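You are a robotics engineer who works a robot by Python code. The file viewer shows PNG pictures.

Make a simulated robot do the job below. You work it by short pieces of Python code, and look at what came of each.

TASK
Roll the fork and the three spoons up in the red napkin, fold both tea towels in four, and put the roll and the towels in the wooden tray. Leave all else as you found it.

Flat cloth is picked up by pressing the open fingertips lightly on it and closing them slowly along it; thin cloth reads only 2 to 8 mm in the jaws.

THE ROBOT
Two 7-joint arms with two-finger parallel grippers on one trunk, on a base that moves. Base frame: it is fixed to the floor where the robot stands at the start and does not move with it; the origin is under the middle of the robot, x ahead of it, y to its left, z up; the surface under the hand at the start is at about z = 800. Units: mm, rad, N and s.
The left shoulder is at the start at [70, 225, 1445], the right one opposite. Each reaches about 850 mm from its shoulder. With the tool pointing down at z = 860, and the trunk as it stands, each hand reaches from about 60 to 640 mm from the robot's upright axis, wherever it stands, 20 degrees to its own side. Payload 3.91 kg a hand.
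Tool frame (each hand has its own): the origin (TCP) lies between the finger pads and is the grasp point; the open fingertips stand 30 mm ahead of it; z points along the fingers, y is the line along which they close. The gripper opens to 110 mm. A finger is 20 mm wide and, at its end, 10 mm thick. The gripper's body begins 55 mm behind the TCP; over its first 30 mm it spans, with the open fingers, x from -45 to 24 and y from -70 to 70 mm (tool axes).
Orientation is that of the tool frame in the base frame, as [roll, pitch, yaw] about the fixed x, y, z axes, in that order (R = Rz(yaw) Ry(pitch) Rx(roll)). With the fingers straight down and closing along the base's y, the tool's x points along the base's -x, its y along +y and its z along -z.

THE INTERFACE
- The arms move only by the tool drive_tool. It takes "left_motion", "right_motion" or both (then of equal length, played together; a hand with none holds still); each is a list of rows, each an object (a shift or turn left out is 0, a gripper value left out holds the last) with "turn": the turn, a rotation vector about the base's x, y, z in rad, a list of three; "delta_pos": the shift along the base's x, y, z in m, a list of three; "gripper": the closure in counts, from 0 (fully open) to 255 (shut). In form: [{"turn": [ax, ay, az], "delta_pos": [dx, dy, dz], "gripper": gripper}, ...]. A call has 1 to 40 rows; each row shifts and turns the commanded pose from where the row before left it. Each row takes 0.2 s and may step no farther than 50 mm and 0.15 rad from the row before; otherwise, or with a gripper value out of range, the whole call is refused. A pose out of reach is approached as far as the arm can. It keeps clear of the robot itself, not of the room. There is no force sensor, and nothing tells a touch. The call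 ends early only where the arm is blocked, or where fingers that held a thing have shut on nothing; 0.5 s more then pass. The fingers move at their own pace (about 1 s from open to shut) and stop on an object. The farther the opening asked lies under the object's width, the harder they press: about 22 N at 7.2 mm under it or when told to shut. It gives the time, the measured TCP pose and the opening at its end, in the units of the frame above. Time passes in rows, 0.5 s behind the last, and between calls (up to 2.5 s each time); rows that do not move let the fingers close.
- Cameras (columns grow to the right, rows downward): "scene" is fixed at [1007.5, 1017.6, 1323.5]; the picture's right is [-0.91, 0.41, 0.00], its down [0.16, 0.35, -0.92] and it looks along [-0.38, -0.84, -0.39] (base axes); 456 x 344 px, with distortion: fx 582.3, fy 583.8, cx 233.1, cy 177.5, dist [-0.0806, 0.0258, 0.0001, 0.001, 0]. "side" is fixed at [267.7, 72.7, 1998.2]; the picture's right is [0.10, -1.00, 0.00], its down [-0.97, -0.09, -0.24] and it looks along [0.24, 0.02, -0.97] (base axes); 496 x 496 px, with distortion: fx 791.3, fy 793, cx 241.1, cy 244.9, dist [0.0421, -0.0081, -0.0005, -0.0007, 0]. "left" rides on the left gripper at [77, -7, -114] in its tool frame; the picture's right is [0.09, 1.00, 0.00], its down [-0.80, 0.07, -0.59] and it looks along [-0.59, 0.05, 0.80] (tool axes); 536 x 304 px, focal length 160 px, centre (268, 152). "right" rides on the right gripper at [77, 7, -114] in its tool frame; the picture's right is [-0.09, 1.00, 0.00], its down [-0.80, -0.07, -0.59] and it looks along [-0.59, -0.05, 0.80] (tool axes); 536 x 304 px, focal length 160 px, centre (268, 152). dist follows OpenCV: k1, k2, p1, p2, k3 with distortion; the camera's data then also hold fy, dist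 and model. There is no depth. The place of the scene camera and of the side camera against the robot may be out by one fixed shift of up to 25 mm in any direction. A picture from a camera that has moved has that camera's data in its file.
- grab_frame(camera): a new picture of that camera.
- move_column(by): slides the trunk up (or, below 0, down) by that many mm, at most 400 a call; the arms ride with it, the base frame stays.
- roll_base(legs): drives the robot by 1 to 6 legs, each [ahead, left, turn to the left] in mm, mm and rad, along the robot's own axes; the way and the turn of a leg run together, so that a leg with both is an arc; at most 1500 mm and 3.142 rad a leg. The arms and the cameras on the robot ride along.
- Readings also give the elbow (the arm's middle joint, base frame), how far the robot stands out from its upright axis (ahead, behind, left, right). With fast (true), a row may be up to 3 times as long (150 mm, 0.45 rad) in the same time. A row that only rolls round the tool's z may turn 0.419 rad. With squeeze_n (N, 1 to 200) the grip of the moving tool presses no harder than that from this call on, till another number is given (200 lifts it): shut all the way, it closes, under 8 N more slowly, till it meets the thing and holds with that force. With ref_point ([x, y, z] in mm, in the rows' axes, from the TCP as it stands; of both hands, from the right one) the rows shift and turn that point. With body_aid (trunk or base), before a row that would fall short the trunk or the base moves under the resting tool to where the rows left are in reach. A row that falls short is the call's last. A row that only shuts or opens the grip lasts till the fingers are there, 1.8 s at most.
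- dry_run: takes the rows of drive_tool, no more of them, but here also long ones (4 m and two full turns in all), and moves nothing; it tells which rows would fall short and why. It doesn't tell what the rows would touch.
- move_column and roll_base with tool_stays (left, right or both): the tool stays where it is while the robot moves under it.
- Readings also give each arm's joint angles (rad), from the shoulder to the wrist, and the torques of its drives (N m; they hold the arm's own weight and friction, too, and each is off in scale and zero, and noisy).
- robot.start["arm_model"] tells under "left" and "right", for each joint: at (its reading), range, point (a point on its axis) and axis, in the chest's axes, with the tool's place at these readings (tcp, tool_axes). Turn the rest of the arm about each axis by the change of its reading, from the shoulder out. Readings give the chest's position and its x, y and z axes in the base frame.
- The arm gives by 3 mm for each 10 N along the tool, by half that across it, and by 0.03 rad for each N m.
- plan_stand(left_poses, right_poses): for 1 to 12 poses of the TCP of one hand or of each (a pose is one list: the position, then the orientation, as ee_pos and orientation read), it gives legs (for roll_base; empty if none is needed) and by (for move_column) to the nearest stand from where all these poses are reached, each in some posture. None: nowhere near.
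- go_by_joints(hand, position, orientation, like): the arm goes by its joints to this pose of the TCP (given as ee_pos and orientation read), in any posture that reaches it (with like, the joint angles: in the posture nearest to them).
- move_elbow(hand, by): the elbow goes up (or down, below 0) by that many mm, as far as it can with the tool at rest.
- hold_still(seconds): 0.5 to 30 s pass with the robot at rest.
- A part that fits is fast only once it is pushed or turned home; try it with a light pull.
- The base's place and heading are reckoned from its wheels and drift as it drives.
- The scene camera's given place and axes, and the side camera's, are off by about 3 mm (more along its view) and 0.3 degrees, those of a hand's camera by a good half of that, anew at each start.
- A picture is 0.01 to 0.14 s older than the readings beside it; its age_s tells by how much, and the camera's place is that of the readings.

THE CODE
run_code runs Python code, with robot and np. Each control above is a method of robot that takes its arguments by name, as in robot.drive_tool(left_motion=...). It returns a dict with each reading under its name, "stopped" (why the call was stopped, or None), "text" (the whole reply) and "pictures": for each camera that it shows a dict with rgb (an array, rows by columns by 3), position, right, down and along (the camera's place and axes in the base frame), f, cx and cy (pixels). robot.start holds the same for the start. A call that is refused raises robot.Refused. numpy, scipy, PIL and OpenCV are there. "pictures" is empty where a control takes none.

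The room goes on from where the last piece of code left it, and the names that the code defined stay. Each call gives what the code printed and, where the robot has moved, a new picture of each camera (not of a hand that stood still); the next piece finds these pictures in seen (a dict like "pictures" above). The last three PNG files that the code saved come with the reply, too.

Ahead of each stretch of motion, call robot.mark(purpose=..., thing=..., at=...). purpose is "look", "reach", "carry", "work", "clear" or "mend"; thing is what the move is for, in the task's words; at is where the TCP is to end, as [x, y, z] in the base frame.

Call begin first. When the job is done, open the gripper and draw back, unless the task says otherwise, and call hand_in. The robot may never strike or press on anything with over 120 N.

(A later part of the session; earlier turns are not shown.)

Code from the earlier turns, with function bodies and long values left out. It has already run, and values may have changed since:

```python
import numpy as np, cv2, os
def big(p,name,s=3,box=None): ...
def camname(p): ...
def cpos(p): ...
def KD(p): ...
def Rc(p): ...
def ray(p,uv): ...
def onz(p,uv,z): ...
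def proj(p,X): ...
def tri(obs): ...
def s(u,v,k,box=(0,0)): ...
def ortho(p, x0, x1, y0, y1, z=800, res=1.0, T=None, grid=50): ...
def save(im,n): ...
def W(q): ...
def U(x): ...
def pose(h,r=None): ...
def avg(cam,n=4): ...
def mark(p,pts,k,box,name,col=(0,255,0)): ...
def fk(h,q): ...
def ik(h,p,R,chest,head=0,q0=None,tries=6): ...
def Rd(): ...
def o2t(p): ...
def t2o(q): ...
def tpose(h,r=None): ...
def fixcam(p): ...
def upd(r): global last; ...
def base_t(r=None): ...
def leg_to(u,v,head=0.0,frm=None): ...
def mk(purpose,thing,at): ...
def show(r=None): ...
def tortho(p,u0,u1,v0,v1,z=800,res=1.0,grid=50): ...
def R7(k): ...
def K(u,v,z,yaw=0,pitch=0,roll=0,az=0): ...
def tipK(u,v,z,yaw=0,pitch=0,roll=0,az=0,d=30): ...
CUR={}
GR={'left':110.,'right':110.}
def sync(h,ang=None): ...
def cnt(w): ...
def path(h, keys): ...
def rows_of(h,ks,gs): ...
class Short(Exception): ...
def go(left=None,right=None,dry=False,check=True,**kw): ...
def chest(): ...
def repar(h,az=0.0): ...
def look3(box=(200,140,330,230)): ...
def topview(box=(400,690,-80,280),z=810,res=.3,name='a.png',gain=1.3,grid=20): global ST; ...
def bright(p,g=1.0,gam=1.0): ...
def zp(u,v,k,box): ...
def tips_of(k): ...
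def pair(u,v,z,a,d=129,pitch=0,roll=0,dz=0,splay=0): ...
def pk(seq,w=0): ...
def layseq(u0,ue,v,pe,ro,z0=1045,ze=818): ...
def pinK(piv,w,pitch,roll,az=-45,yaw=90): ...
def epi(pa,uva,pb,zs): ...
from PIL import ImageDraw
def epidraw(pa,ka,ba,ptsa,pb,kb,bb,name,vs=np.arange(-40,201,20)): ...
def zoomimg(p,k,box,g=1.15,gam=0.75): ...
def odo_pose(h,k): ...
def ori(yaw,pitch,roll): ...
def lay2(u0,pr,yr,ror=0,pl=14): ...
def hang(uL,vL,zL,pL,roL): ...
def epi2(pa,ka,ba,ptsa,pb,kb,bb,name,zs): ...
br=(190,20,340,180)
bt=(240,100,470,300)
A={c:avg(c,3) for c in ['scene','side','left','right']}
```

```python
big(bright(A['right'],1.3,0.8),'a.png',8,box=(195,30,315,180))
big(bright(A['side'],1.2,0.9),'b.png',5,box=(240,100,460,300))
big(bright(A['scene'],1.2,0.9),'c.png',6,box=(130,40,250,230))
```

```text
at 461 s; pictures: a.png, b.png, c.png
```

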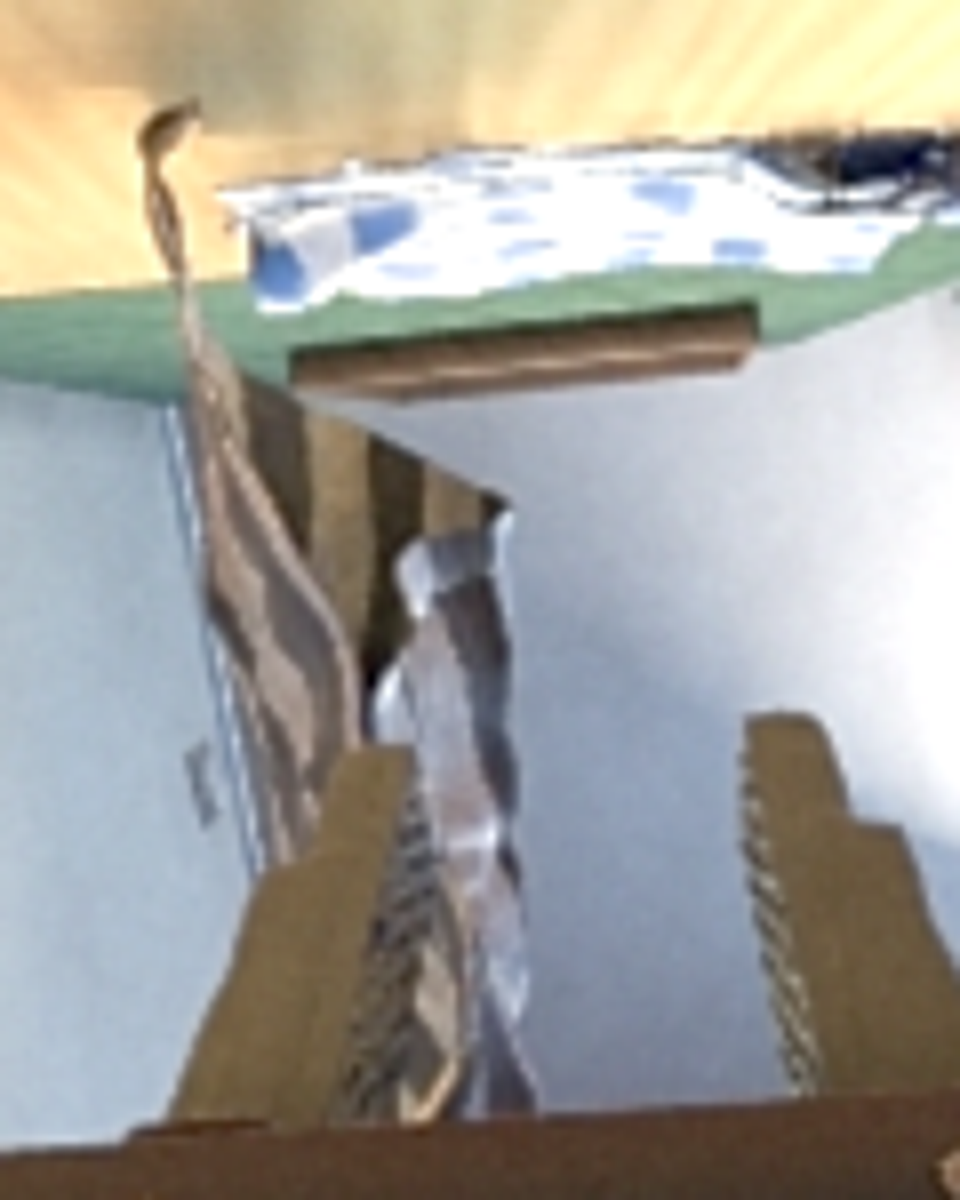

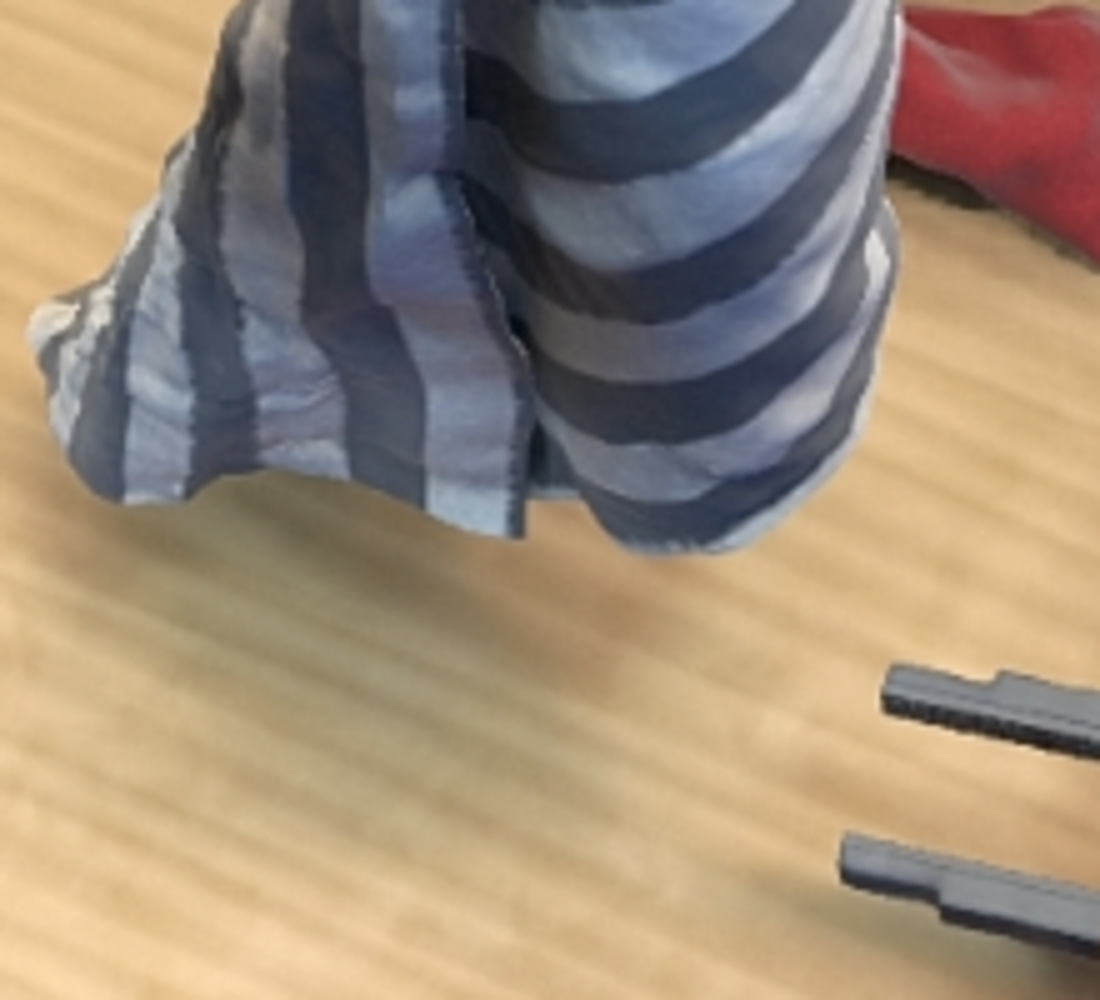

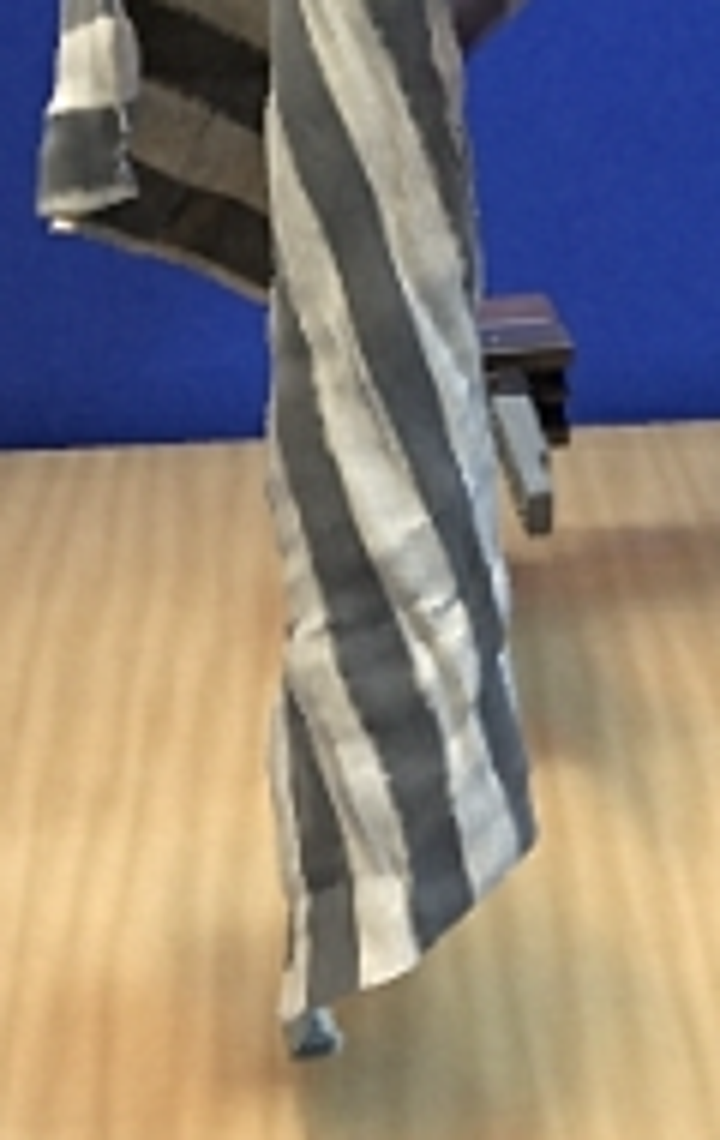

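```python
pr=fixcam(A['right']);ps=A['side']
br=(195,30,315,180);bs=(240,100,460,300)
pts={'A':((405,560),(524,538)),'b1':((490,535),(425,508)),'b2':((510,510),(350,478))}
for n,(a,b) in pts.items():
    r=tri([(pr,s(*a,8,br)),(ps,s(*b,5,bs))]);print(n,r if not isinstance(r,tuple) else (U(r[0]).round(1),r[1:]), U(r).round(1) if not isinstance(r,tuple) else '')
def farK(F,w,roll,az,pitch=0):
    R=R7(K(0,0,0,90,pitch,roll,az));y=R[:,1]*np.sign(R[0,1])
    return tipK(*(np.array(F,float)-y*w/2),90,pitch,roll,az)
for roll in (76,84,90):
  for az in (0,-10,-20):
    print(roll,az,end=' ')
    go(right=[(6,farK((585,100,908),26,roll,az),26),(5,farK((595,158,906),26,roll,az),26),(4,farK((597,158,932),26,roll,az),26)],dry=True)
```

```text
A (array([591.3, 132.6, 907.5]), ([array([-1.9,  0.9]), array([-1. ,  2.1])],)) 
b1 (array([581.2, 162. , 908. ]), ([array([-5.5,  2.5]), array([-2.9,  6.9])],)) 
b2 (array([579.1, 185. , 904.9]), ([array([-6.6,  3. ]), array([-3.5,  8.9])],)) 
76 0 15 every row is in reach
76 -10 15 every row is in reach
76 -20 15 every row is in reach
84 0 15 every row is in reach
84 -10 15 every row is in reach
84 -20 15 every row is in reach
90 0 15 right hand would fall short: row 10 (row 10: the arm is stretched; short by 6.0 mm and 0.0 rad; another posture of the arm reaches the last pose; with body_aid the robot looks for a place from which the rows are in reach)
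90 -10 15 every row is in reach
90 -20 15 every row is in reach
at 461 s; pictures: scene, side
```

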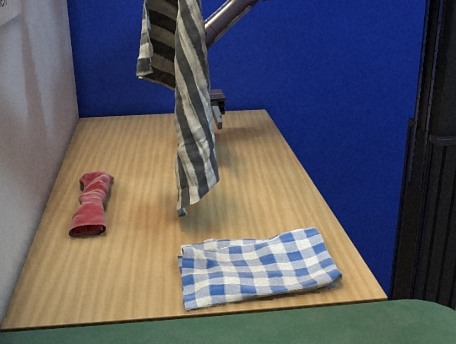

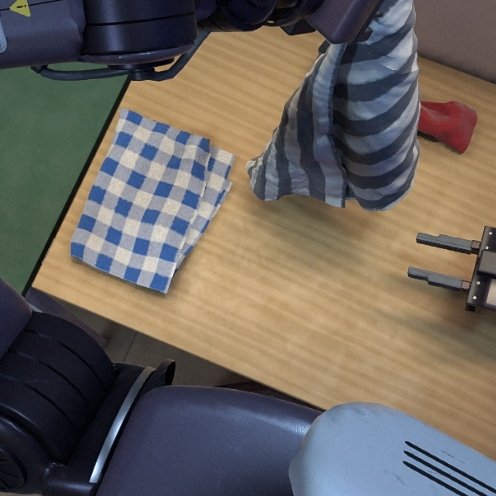

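```python
pr2=dict(pr);pr2['rgb']=bright(A['right'],1.3,0.8) if isinstance(bright(A['right'],1.3,0.8),np.ndarray) else bright(A['right'],1.3,0.8)['rgb']
epi2(ps,5,bs,{'A':(524,538),'b1':(425,508),'b2':(350,478),'body':(575,499),'lobe':(690,553),'fold':(110,497),'e':(527,360)},pr2,10,(200,40,290,160),'a.png',[880,900,920,940,960,980])
```

```text
A red [[604.0, 132.0, 880.0], [571.0, 133.0, 980.0]]
b1 lime [[601.0, 162.0, 880.0], [569.0, 161.0, 980.0]]
b2 cyan [[602.0, 186.0, 880.0], [569.0, 182.0, 980.0]]
body yellow [[621.0, 122.0, 880.0], [586.0, 124.0, 980.0]]
lobe magenta [[618.0, 85.0, 880.0], [584.0, 91.0, 980.0]]
fold orange [[570.0, 250.0, 880.0], [540.0, 240.0, 980.0]]
e white [[656.0, 150.0, 880.0], [618.0, 150.0, 980.0]]
at 461 s; pictures: a.png
```

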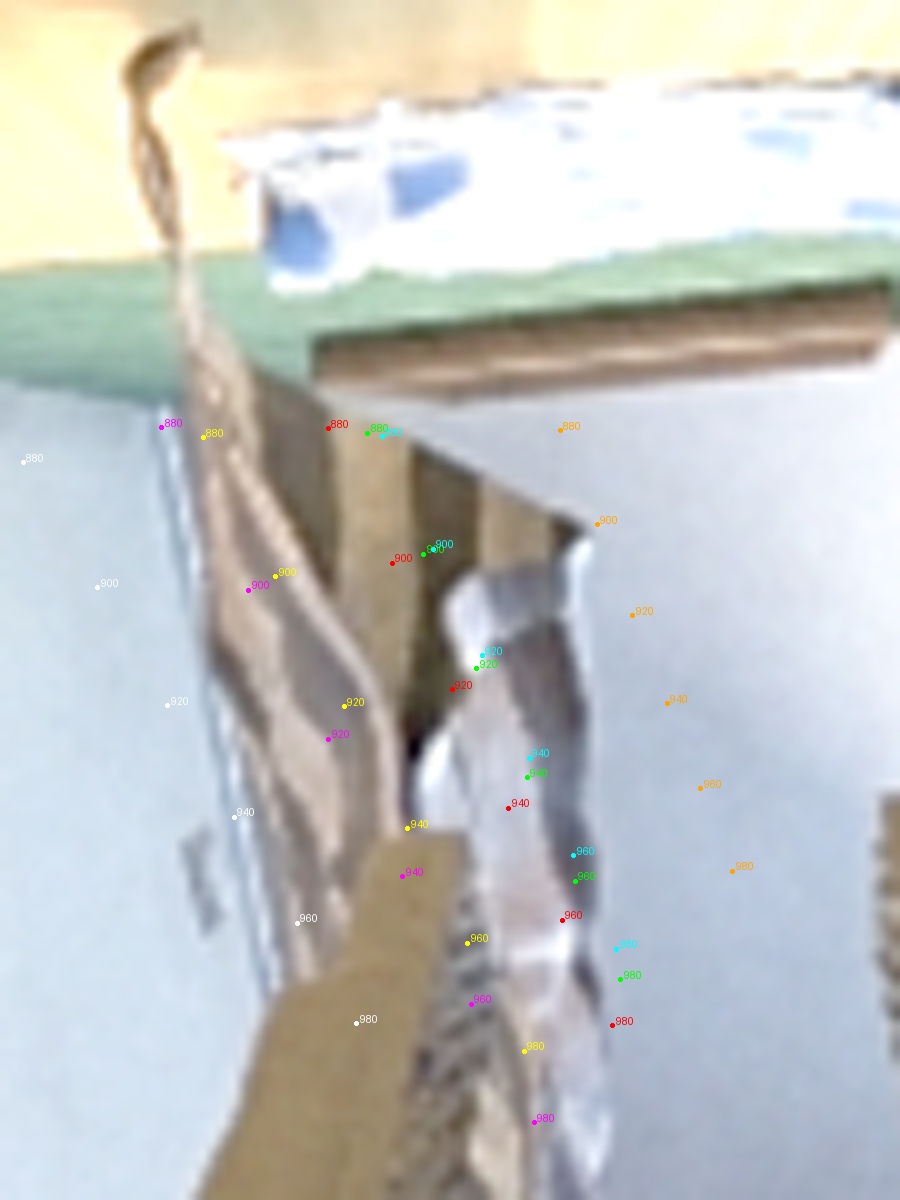

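```python
mk('reach','grey tea towel, second corner',farK((596,156,931),26,84,-10)[:3])
go(right=[(7,farK((587,120,905),26,84,-10),(26,))])
A={c:avg(c,3) for c in ['scene','side','right']}
big(bright(A['right'],1.3,0.8),'a.png',8,box=(195,30,315,180))
big(bright(A['side'],1.2,0.9),'b.png',6,box=(270,130,440,280))
```

```text
right at [569.2  95.  908.7] err [0.2 2.1 0.6] rot [-0.1  0.  -0.1] w 24.8 q [ 0.43  0.26 -0.96  0.7  -0.76  0.81 -0.09] tq [11.91, -0.63, 3.67, 7.54, -0.23, 1.14, -0.18]
at 465 s; pictures: scene, right, side, a.png, b.png
```

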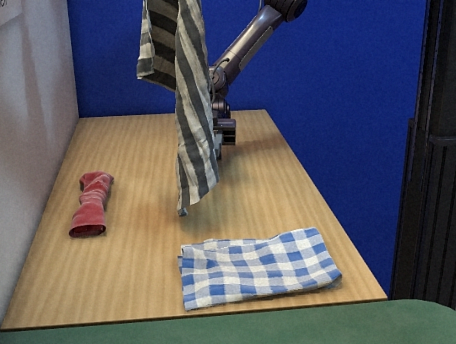

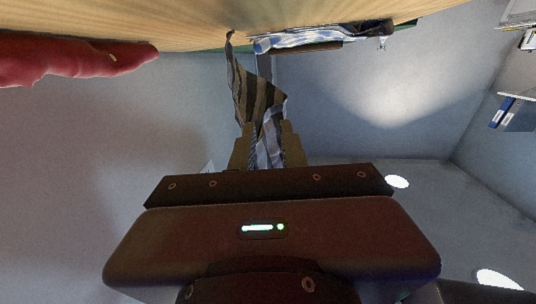

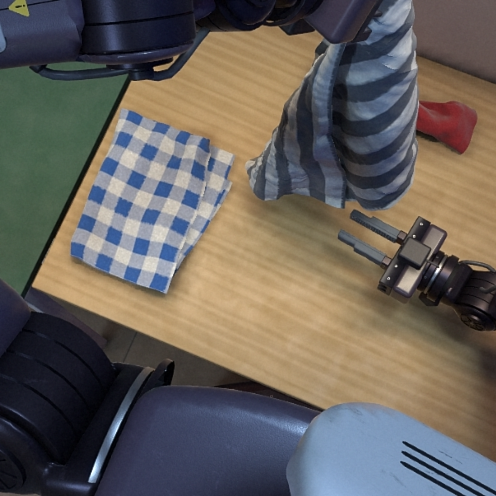

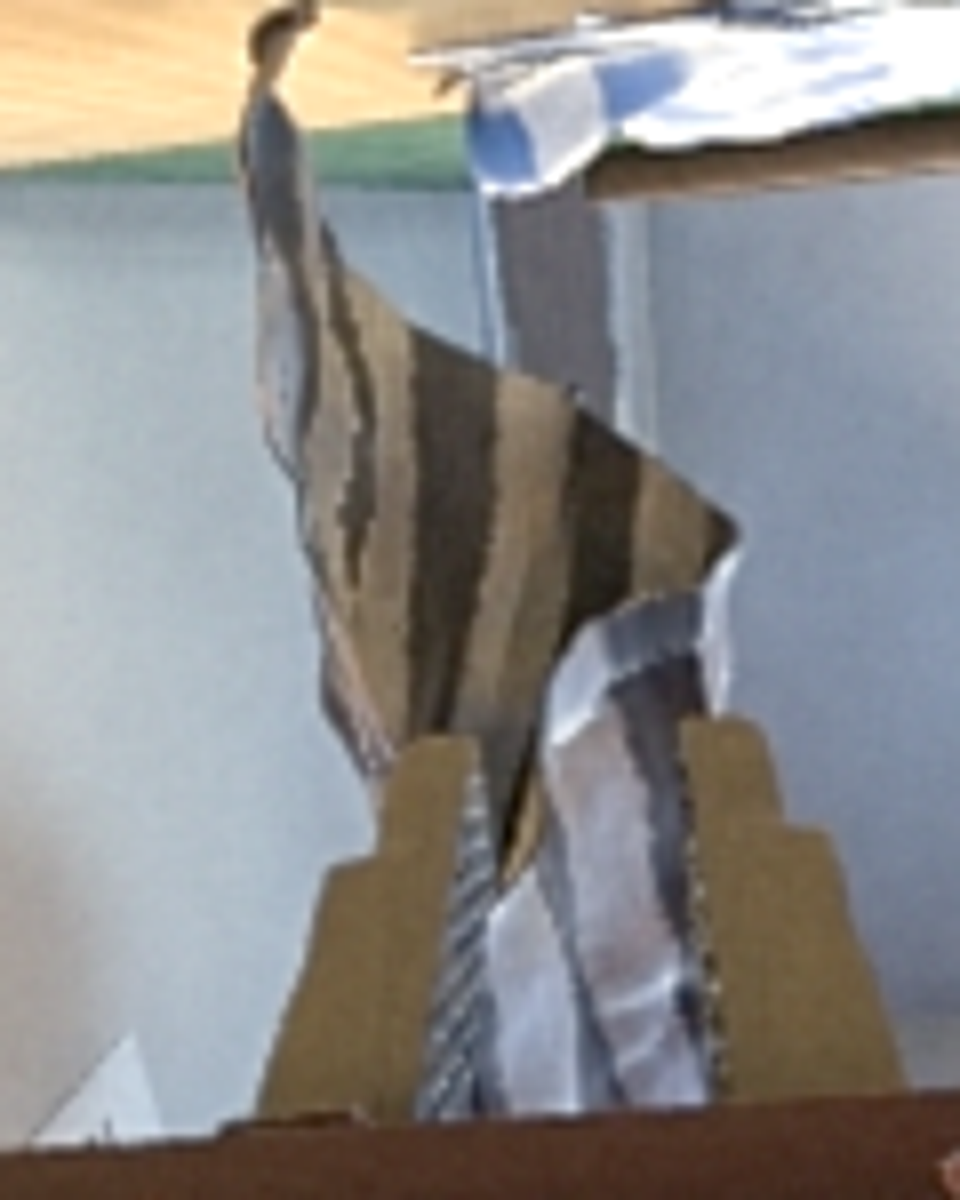

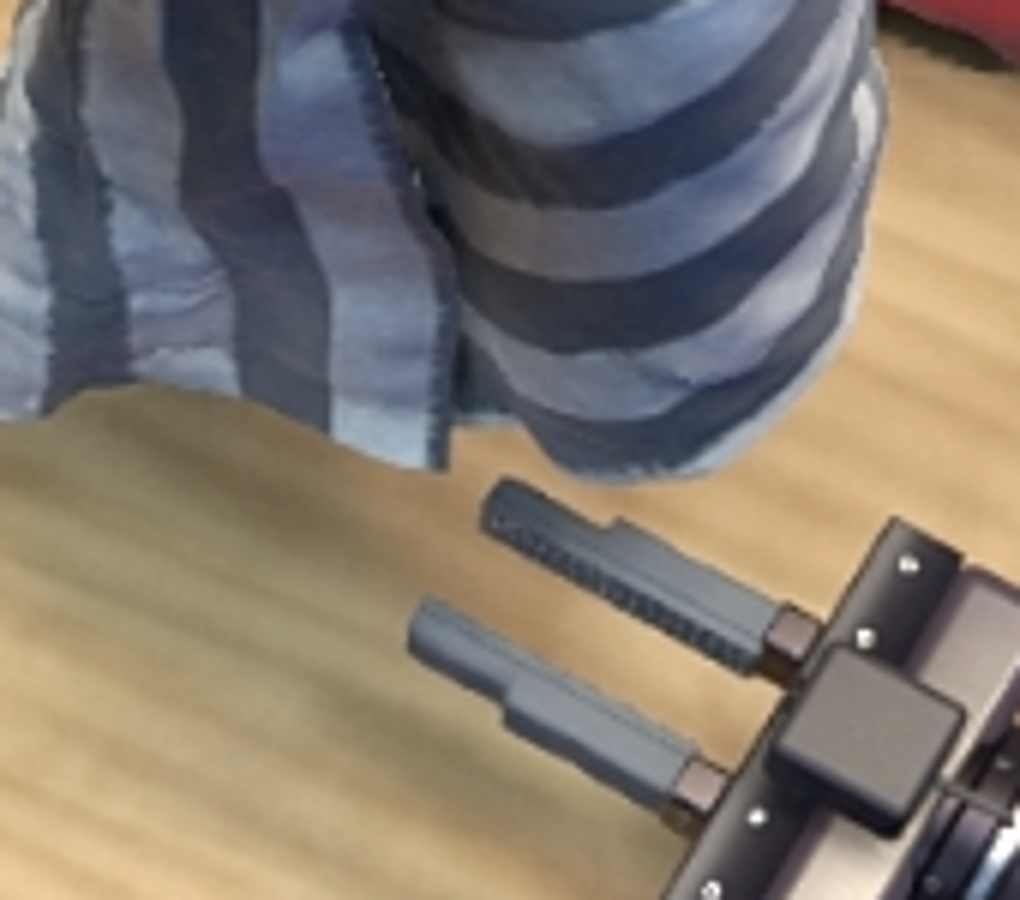

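```python
pr=fixcam(A['right']);ps=A['side']
br=(195,30,315,180);bs=(270,130,440,280)
pts={'A':((492,915),(445,470)),'b1':((537,870),(330,440)),'b2':((548,750),(238,395)),'Ftop?':((478,738),(483,528))}
for n,(a,b) in pts.items():
    r=tri([(pr,s(*a,8,br)),(ps,s(*b,6,bs))]);print(n,U(r[0]).round(1),r[1:])
p,R=tpose('right');print(p,R.round(2))
w=24.8
y=R[:,1]*np.sign(R[0,1])
im=zoomimg(ps,6,bs);d=ImageDraw.Draw(im)
im2=zoomimg(dict(pr,rgb=bright(A['right'],1.3,0.8)),8,br);d2=ImageDraw.Draw(im2)
for sg in(1,-1):
  for t in (0,10):
    for x in(-10,10):
        X=p+30*R[:,2]+sg*y*(w/2+t)+x*R[:,0]
        px=(np.array(proj(ps,W(X))).ravel()+.5-np.array(bs[:2]))*6;d.ellipse([px[0]-3,px[1]-3,px[0]+3,px[1]+3],fill='red' if x<0 else 'lime')
        px=(np.array(proj(pr,W(X))).ravel()+.5-np.array(br[:2]))*8;d2.ellipse([px[0]-3,px[1]-3,px[0]+3,px[1]+3],fill='red' if x<0 else 'lime')
        print(X.round(1))
im.save('b.png');im2.save('a.png')
```

```text
A [589.8 132.  925.2] ([array([ 1.8, -0.9]), array([ 1.2, -1.1])],)
b1 [587.4 158.8 930. ] ([array([ 3.3, -1.6]), array([ 2.4, -2.4])],)
b2 [591.4 183.9 919.9] ([array([ 2.1, -0.9]), array([ 1.5, -1.7])],)
Ftop? [586.8 119.2 895.4] ([array([-0.4,  0.2]), array([-0.2,  0.2])],)
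[569.17  94.96 908.7 ] [[-0.02 -0.98  0.17]
 [-0.1   0.18  0.98]
 [-0.99  0.   -0.11]]
[586.8 123.2 915.4]
[586.4 121.1 895.6]
[596.6 121.5 915.4]
[596.3 119.4 895.6]
[562.4 127.5 915.4]
[562.  125.4 895.6]
[552.5 129.3 915.5]
[552.1 127.2 895.6]
at 465 s; pictures: b.png, a.png
```

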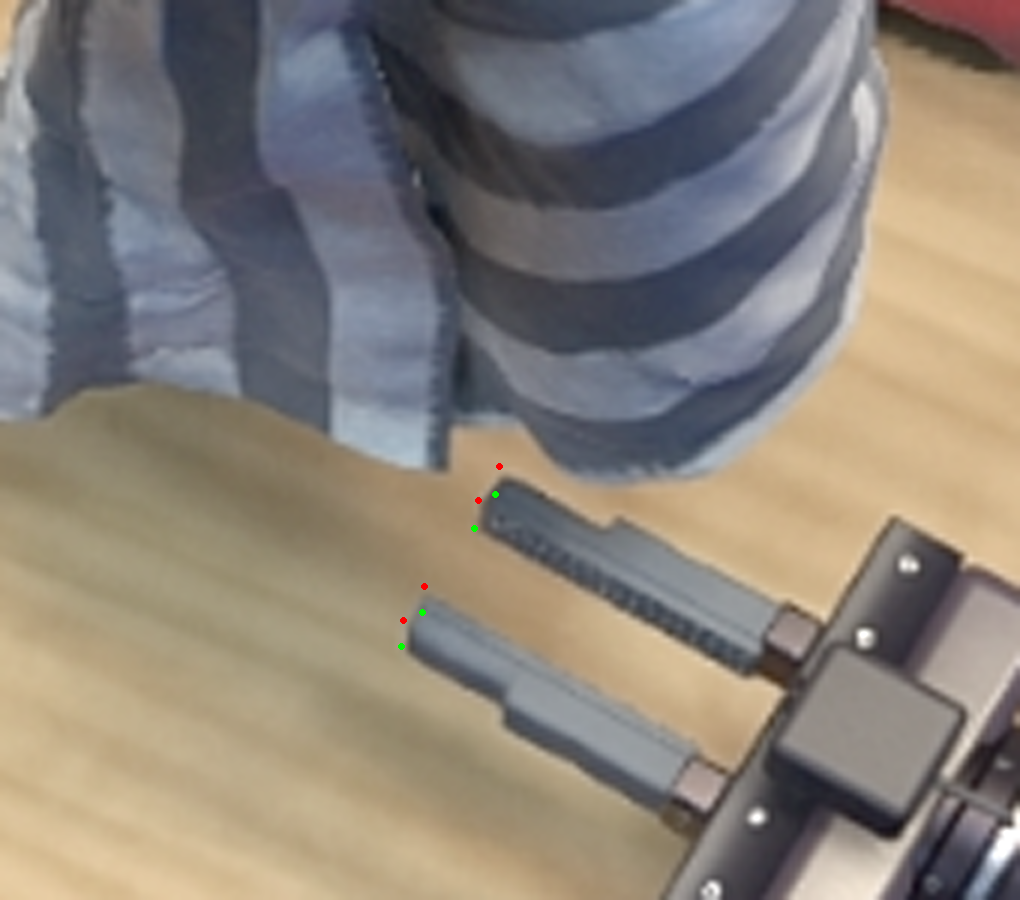

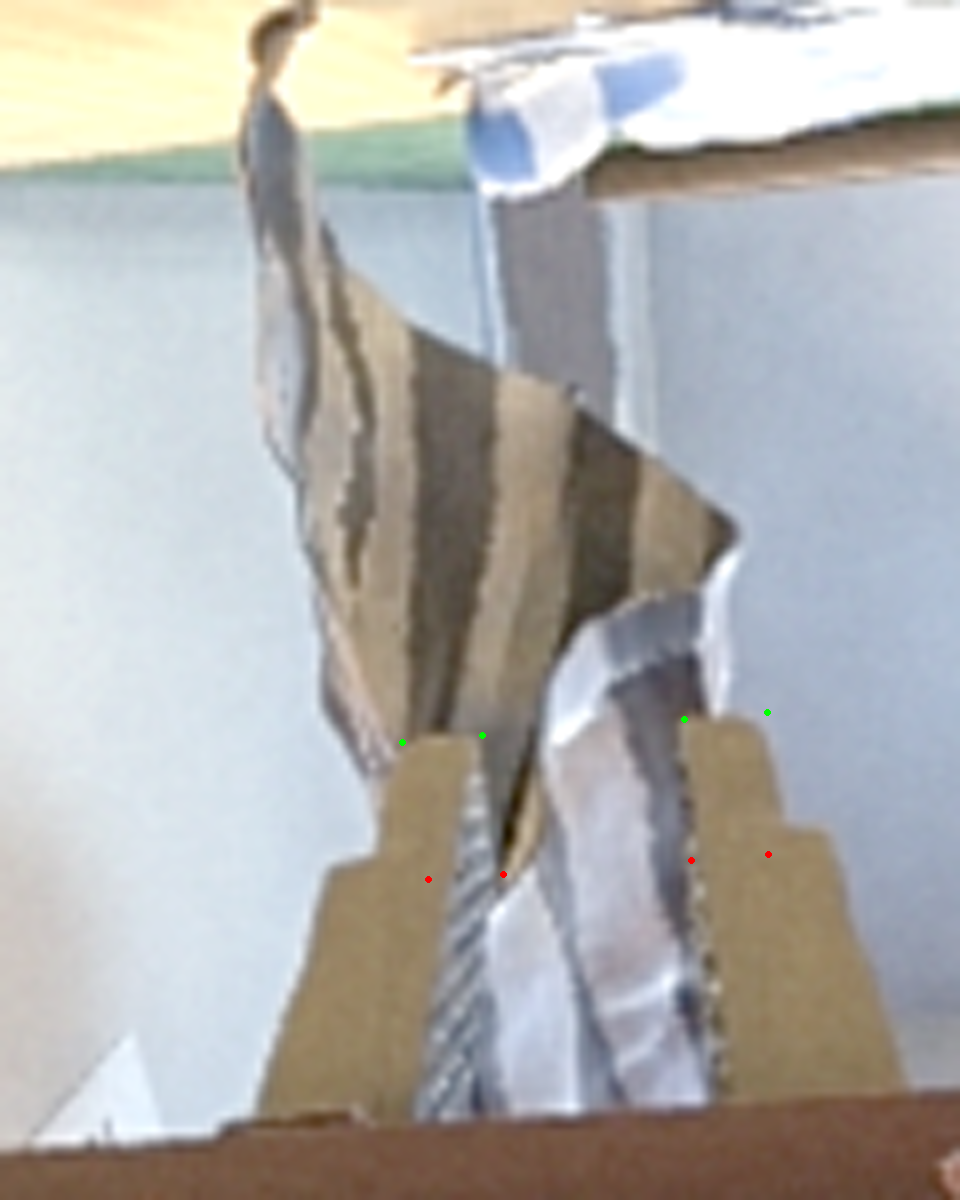

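```python
go(right=[(4,farK((595,144,908),26,84,-10)),(3,farK((599,151,919),26,84,-10)),(3,farK((599,155,937),26,83,-10))])
A={c:avg(c,3) for c in ['scene','side','right']}
big(bright(A['right'],1.3,0.8),'a.png',8,box=(205,40,325,180))
big(bright(A['side'],1.2,0.9),'b.png',6,box=(270,130,440,280))
```

```text
right at [581.1 130.1 941.4] err [0.1 2.2 0.7] rot [-0.2  0.1 -0.1] w 24.8 q [ 0.39  0.26 -0.87  0.88 -0.75  0.62 -0.03] tq [11.21, -0.79, 4.68, 9.37, -0.1, 0.96, -0.06]
at 468 s; pictures: scene, right, side, a.png, b.png
```

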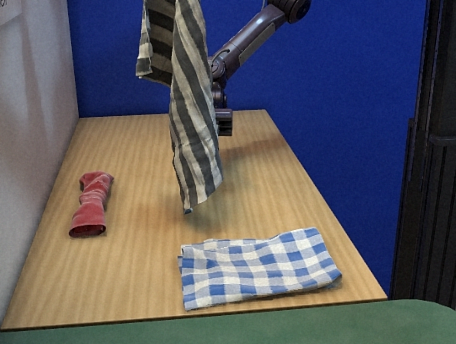

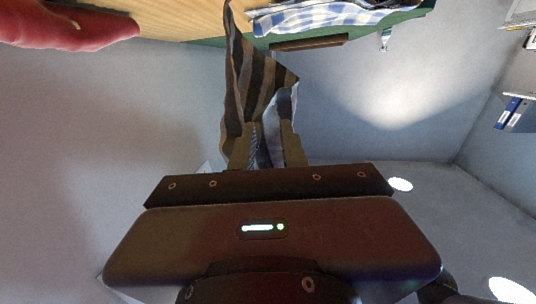

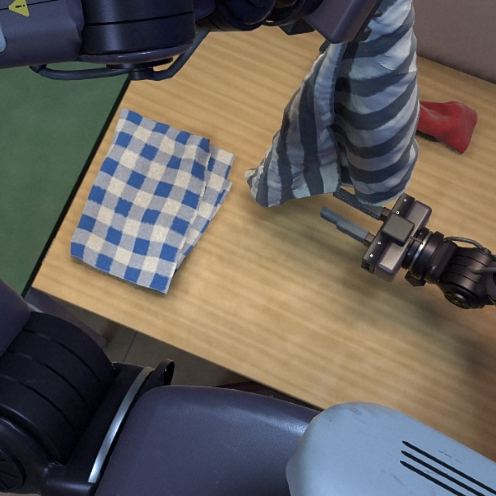

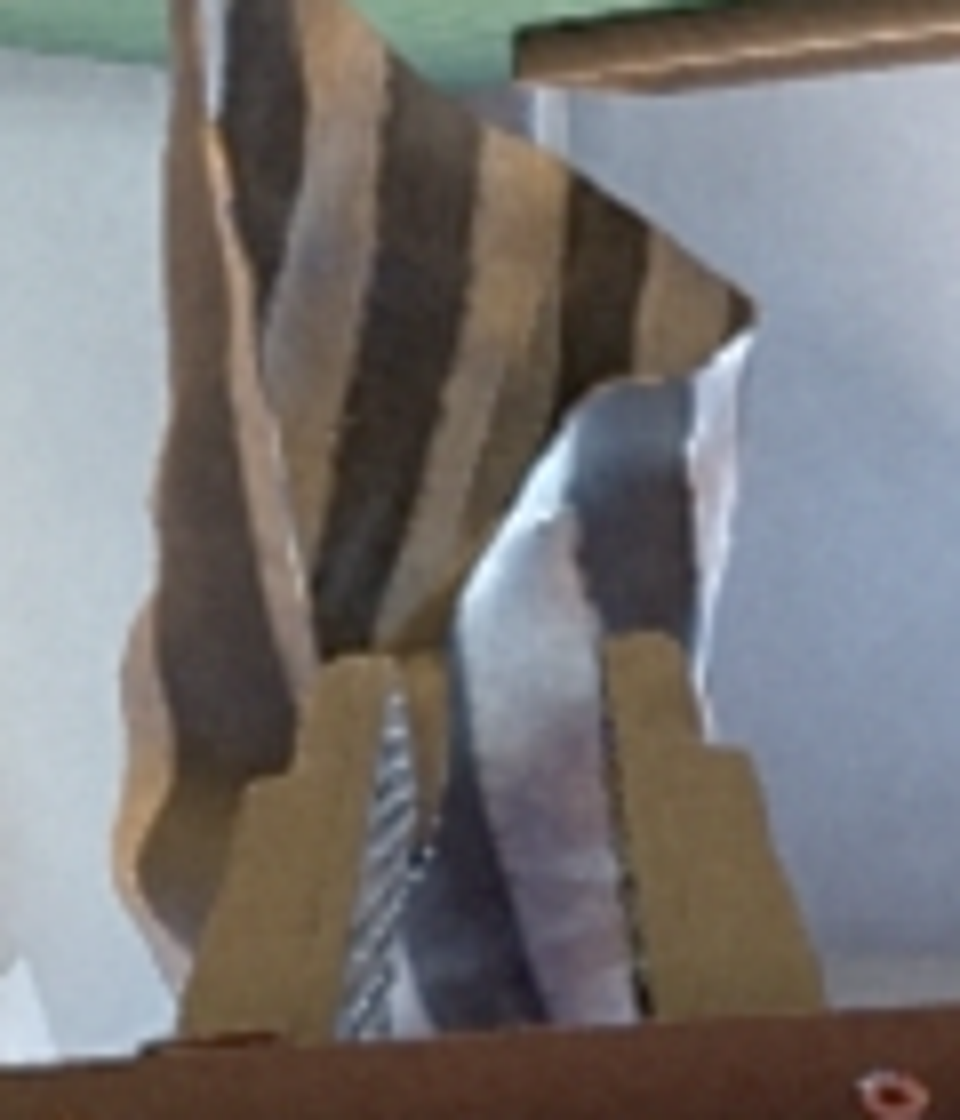

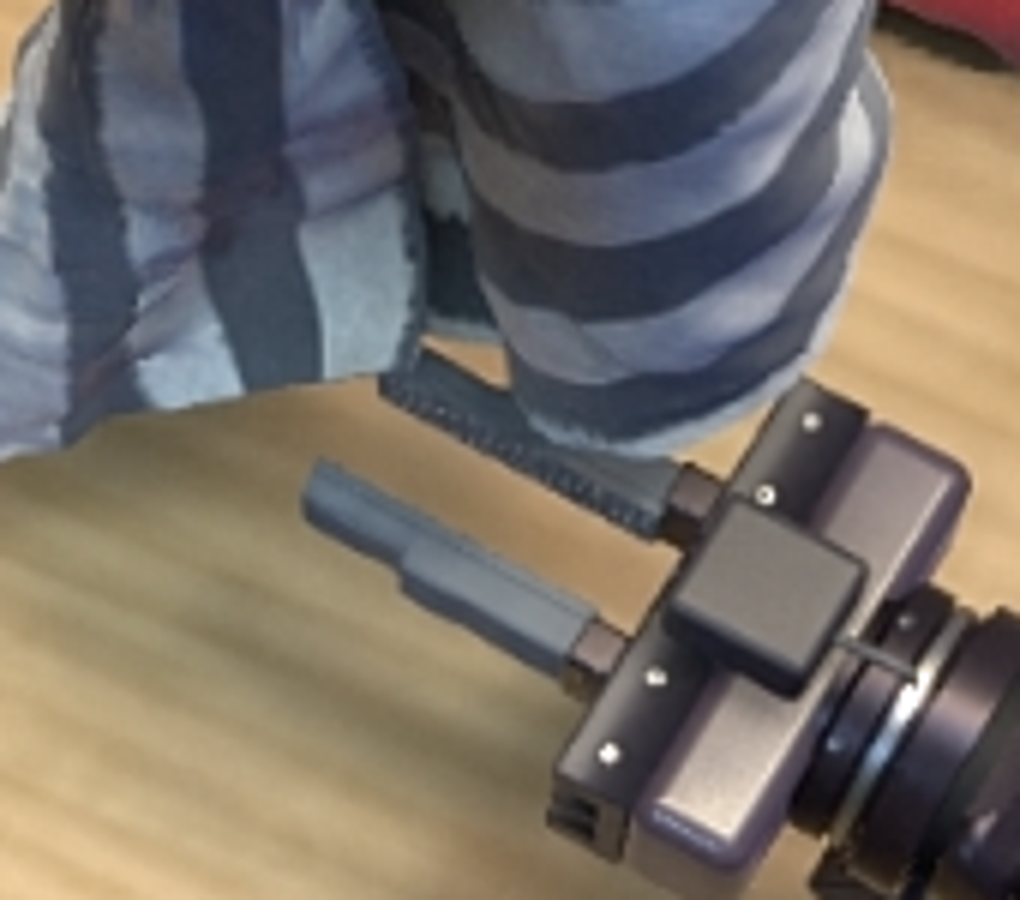

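```python
A={c:avg(c,6) for c in ['side','right']}
pr=fixcam(A['right']);ps=A['side']
br=(225,70,305,175);bs=(300,160,400,240)
pr2=dict(pr,rgb=bright(A['right'],1.6,0.8))
big(bright(ps,1.2,0.9),'b.png',10,box=bs)
epi2(ps,6,(270,130,440,280),{'A':(408,368),'b1':(322,378),'b2':(245,392),'b3':(160,407),'body':(460,338),'body2':(505,345),'lobe':(600,450),'e':(425,270)},pr2,11,br,'a.png',[920,930,940,950,960,980])
```

```text
A red [[610.0, 150.0, 920.0], [589.0, 150.0, 980.0]]
b1 lime [[600.0, 168.0, 920.0], [579.0, 167.0, 980.0]]
b2 cyan [[589.0, 184.0, 920.0], [570.0, 182.0, 980.0]]
b3 yellow [[578.0, 201.0, 920.0], [559.0, 198.0, 980.0]]
body magenta [[621.0, 141.0, 920.0], [600.0, 141.0, 980.0]]
body2 orange [[624.0, 131.0, 920.0], [602.0, 131.0, 980.0]]
lobe white [[608.0, 101.0, 920.0], [587.0, 103.0, 980.0]]
e red [[634.0, 155.0, 920.0], [612.0, 154.0, 980.0]]
at 468 s; pictures: b.png, a.png
```

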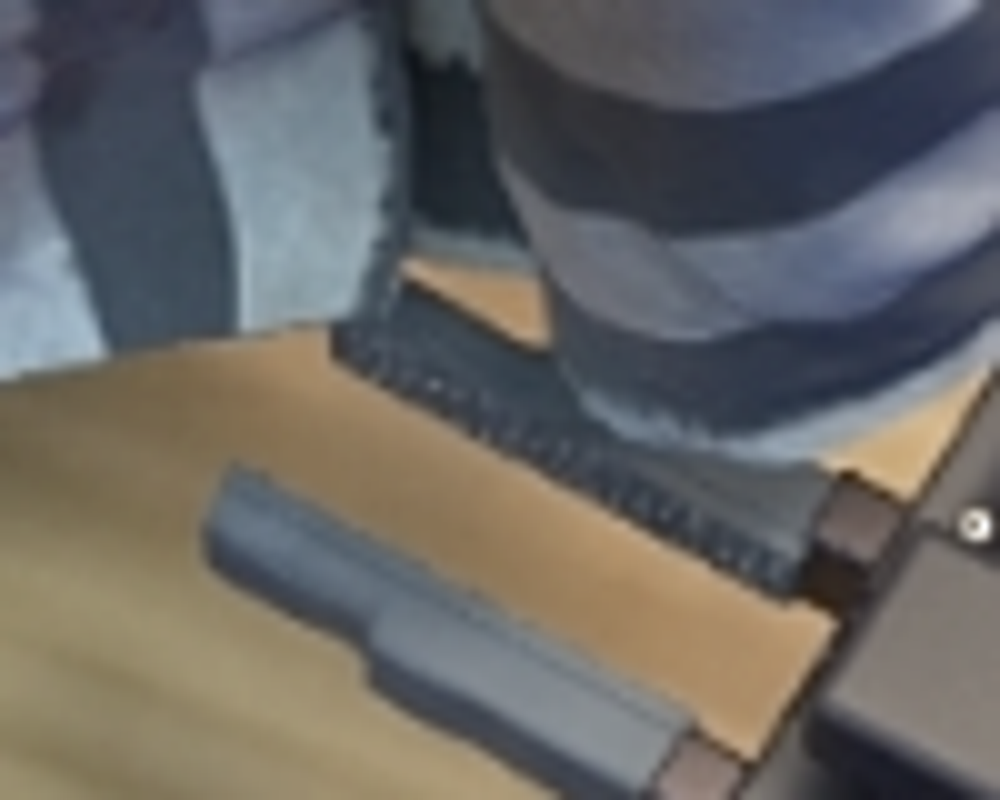

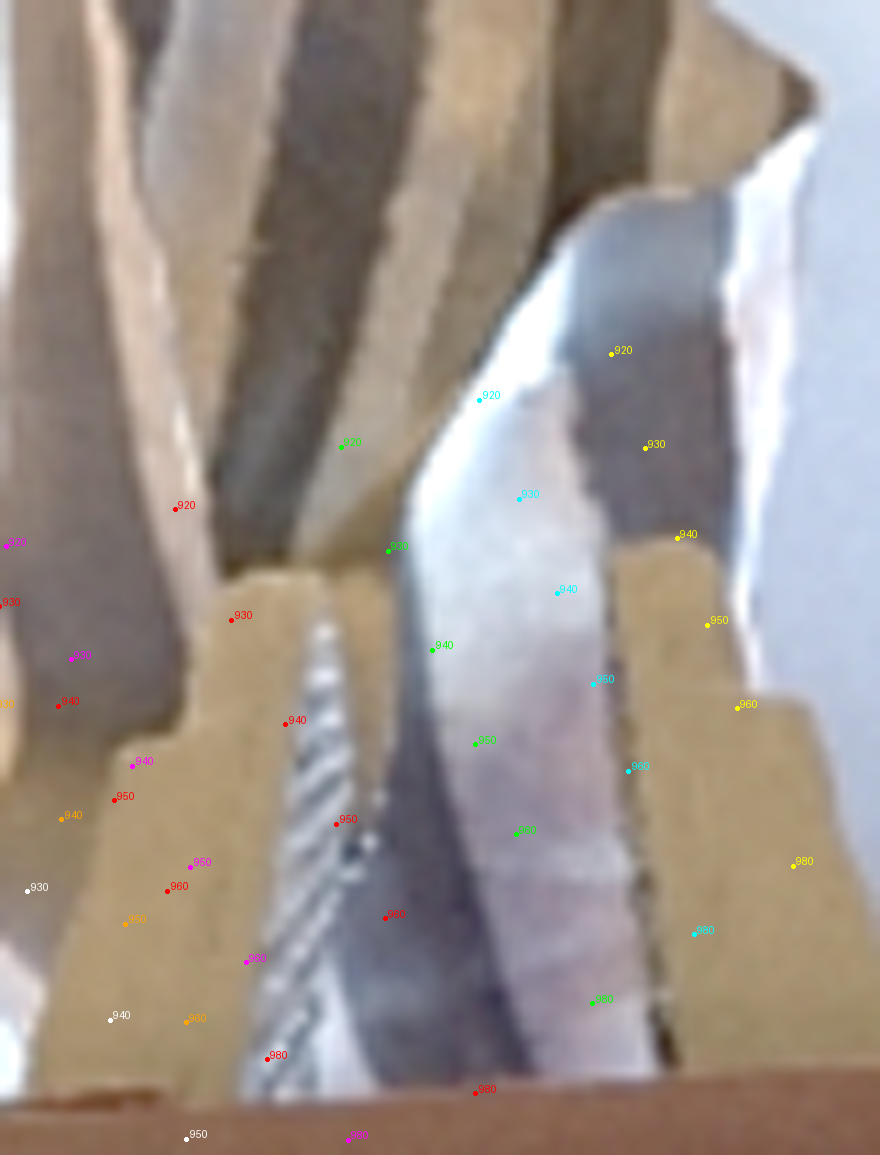

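```python
mk('mend','grey tea towel, second corner',farK((650,170,903),50,84,-12)[:3])
go(right=[(4,farK((606,158,908),26,84,-10)),(4,farK((622,168,903),36,84,-11),(36,)),(6,farK((652,170,903),50,84,-12),(50,))])
A={c:avg(c,4) for c in ['scene','side','right']}
big(bright(A['right'],1.3,0.8),'a.png',7,box=(195,30,335,180))
big(bright(A['side'],1.2,0.9),'b.png',6,box=(270,110,440,260))
```

```text
right at [620.9 147.9 906.6] err [-0.5  1.9  0.5] rot [-0.1  0.2 -0.2] w 49.6 q [ 0.62  0.   -1.2   0.33 -0.47  0.98  0.17] tq [13.94, -3.23, 2.17, 5.71, 0.39, 1.06, -0.09]
at 473 s; pictures: scene, right, side, a.png, b.png
```

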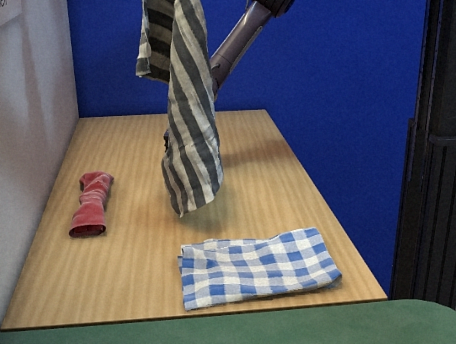

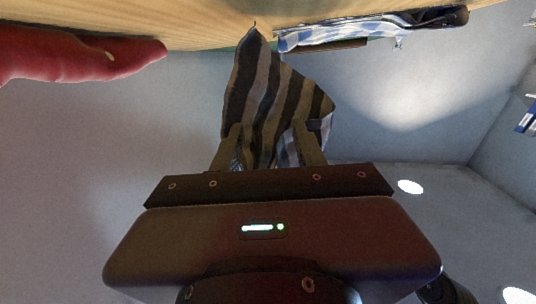

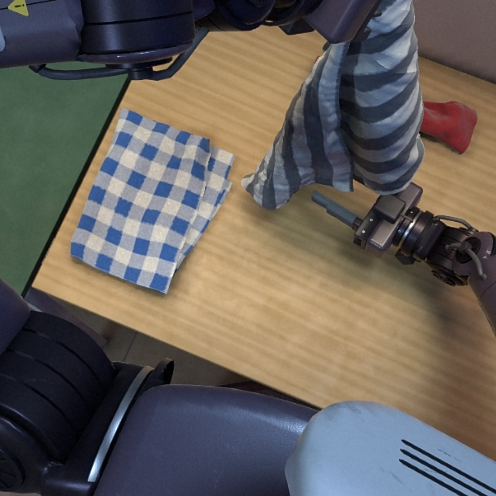

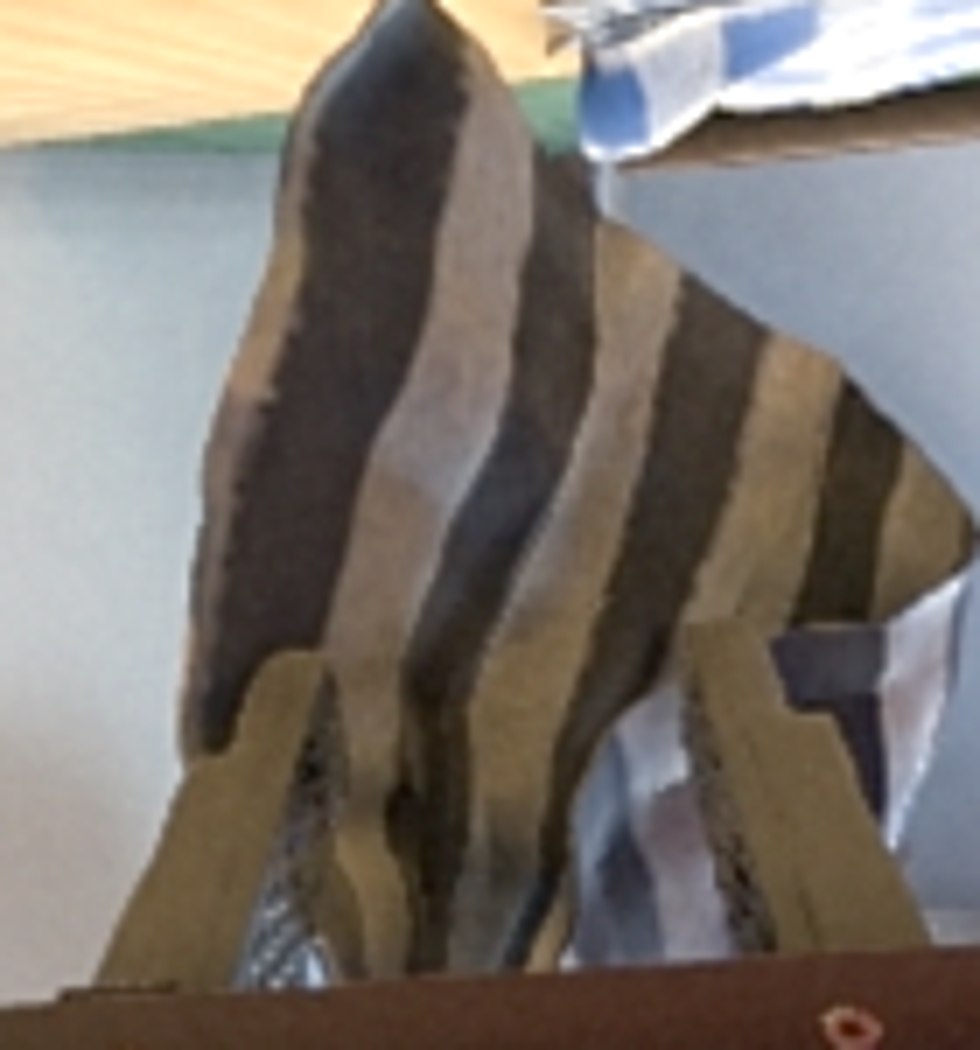

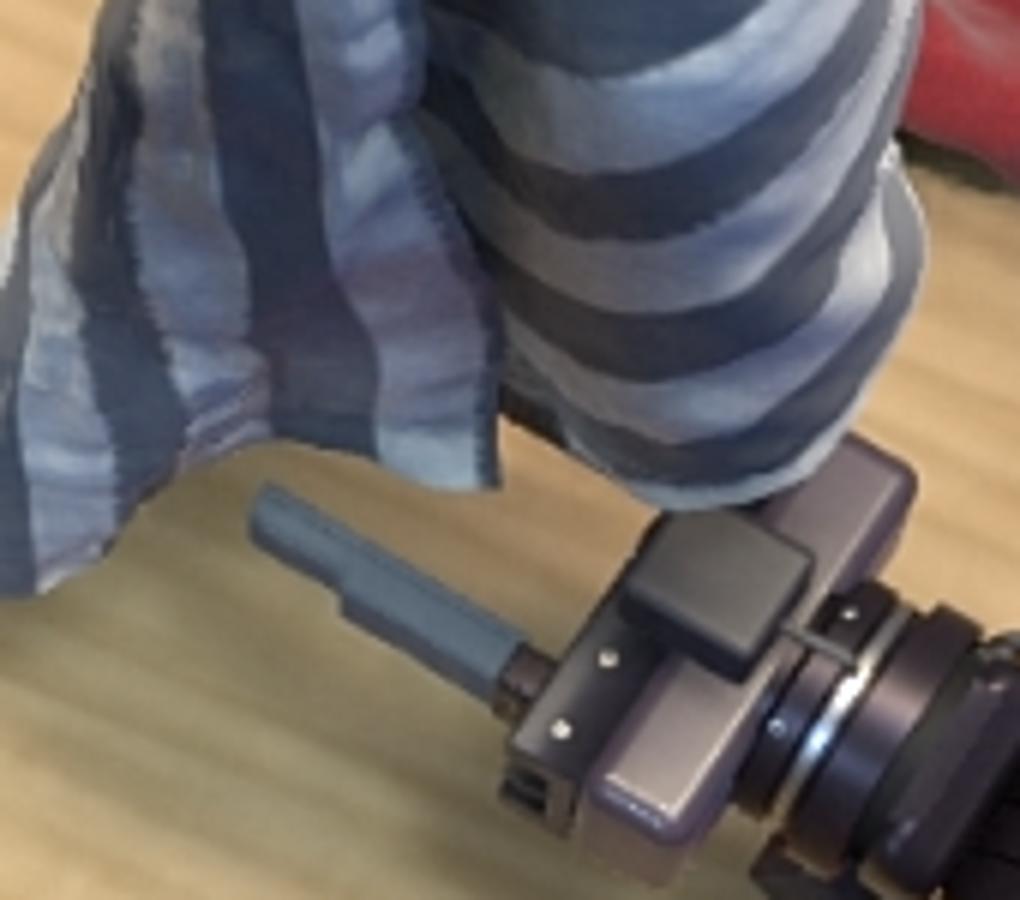

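```python
pr=fixcam(A['right']);ps=A['side']
br=(195,30,335,180);bs=(270,110,440,260)
pr2=dict(pr,rgb=bright(A['right'],1.6,0.8))
epi2(ps,6,bs,{'A':(498,490),'b1':(380,460),'b2':(272,438),'b3':(180,470),'b4':(110,545),'lobe':(700,510),'e':(495,310)},pr2,11,(240,95,340,190),'a.png',[900,910,920,930,940,950])
```

```text
A red [[624.0, 130.0, 900.0], [607.0, 130.0, 950.0]]
b1 lime [[621.0, 159.0, 900.0], [603.0, 158.0, 950.0]]
b2 cyan [[616.0, 185.0, 900.0], [599.0, 183.0, 950.0]]
b3 yellow [[600.0, 203.0, 900.0], [583.0, 200.0, 950.0]]
b4 magenta [[576.0, 212.0, 900.0], [560.0, 209.0, 950.0]]
lobe orange [[638.0, 83.0, 900.0], [620.0, 86.0, 950.0]]
e white [[667.0, 146.0, 900.0], [648.0, 146.0, 950.0]]
at 473 s; pictures: a.png
```

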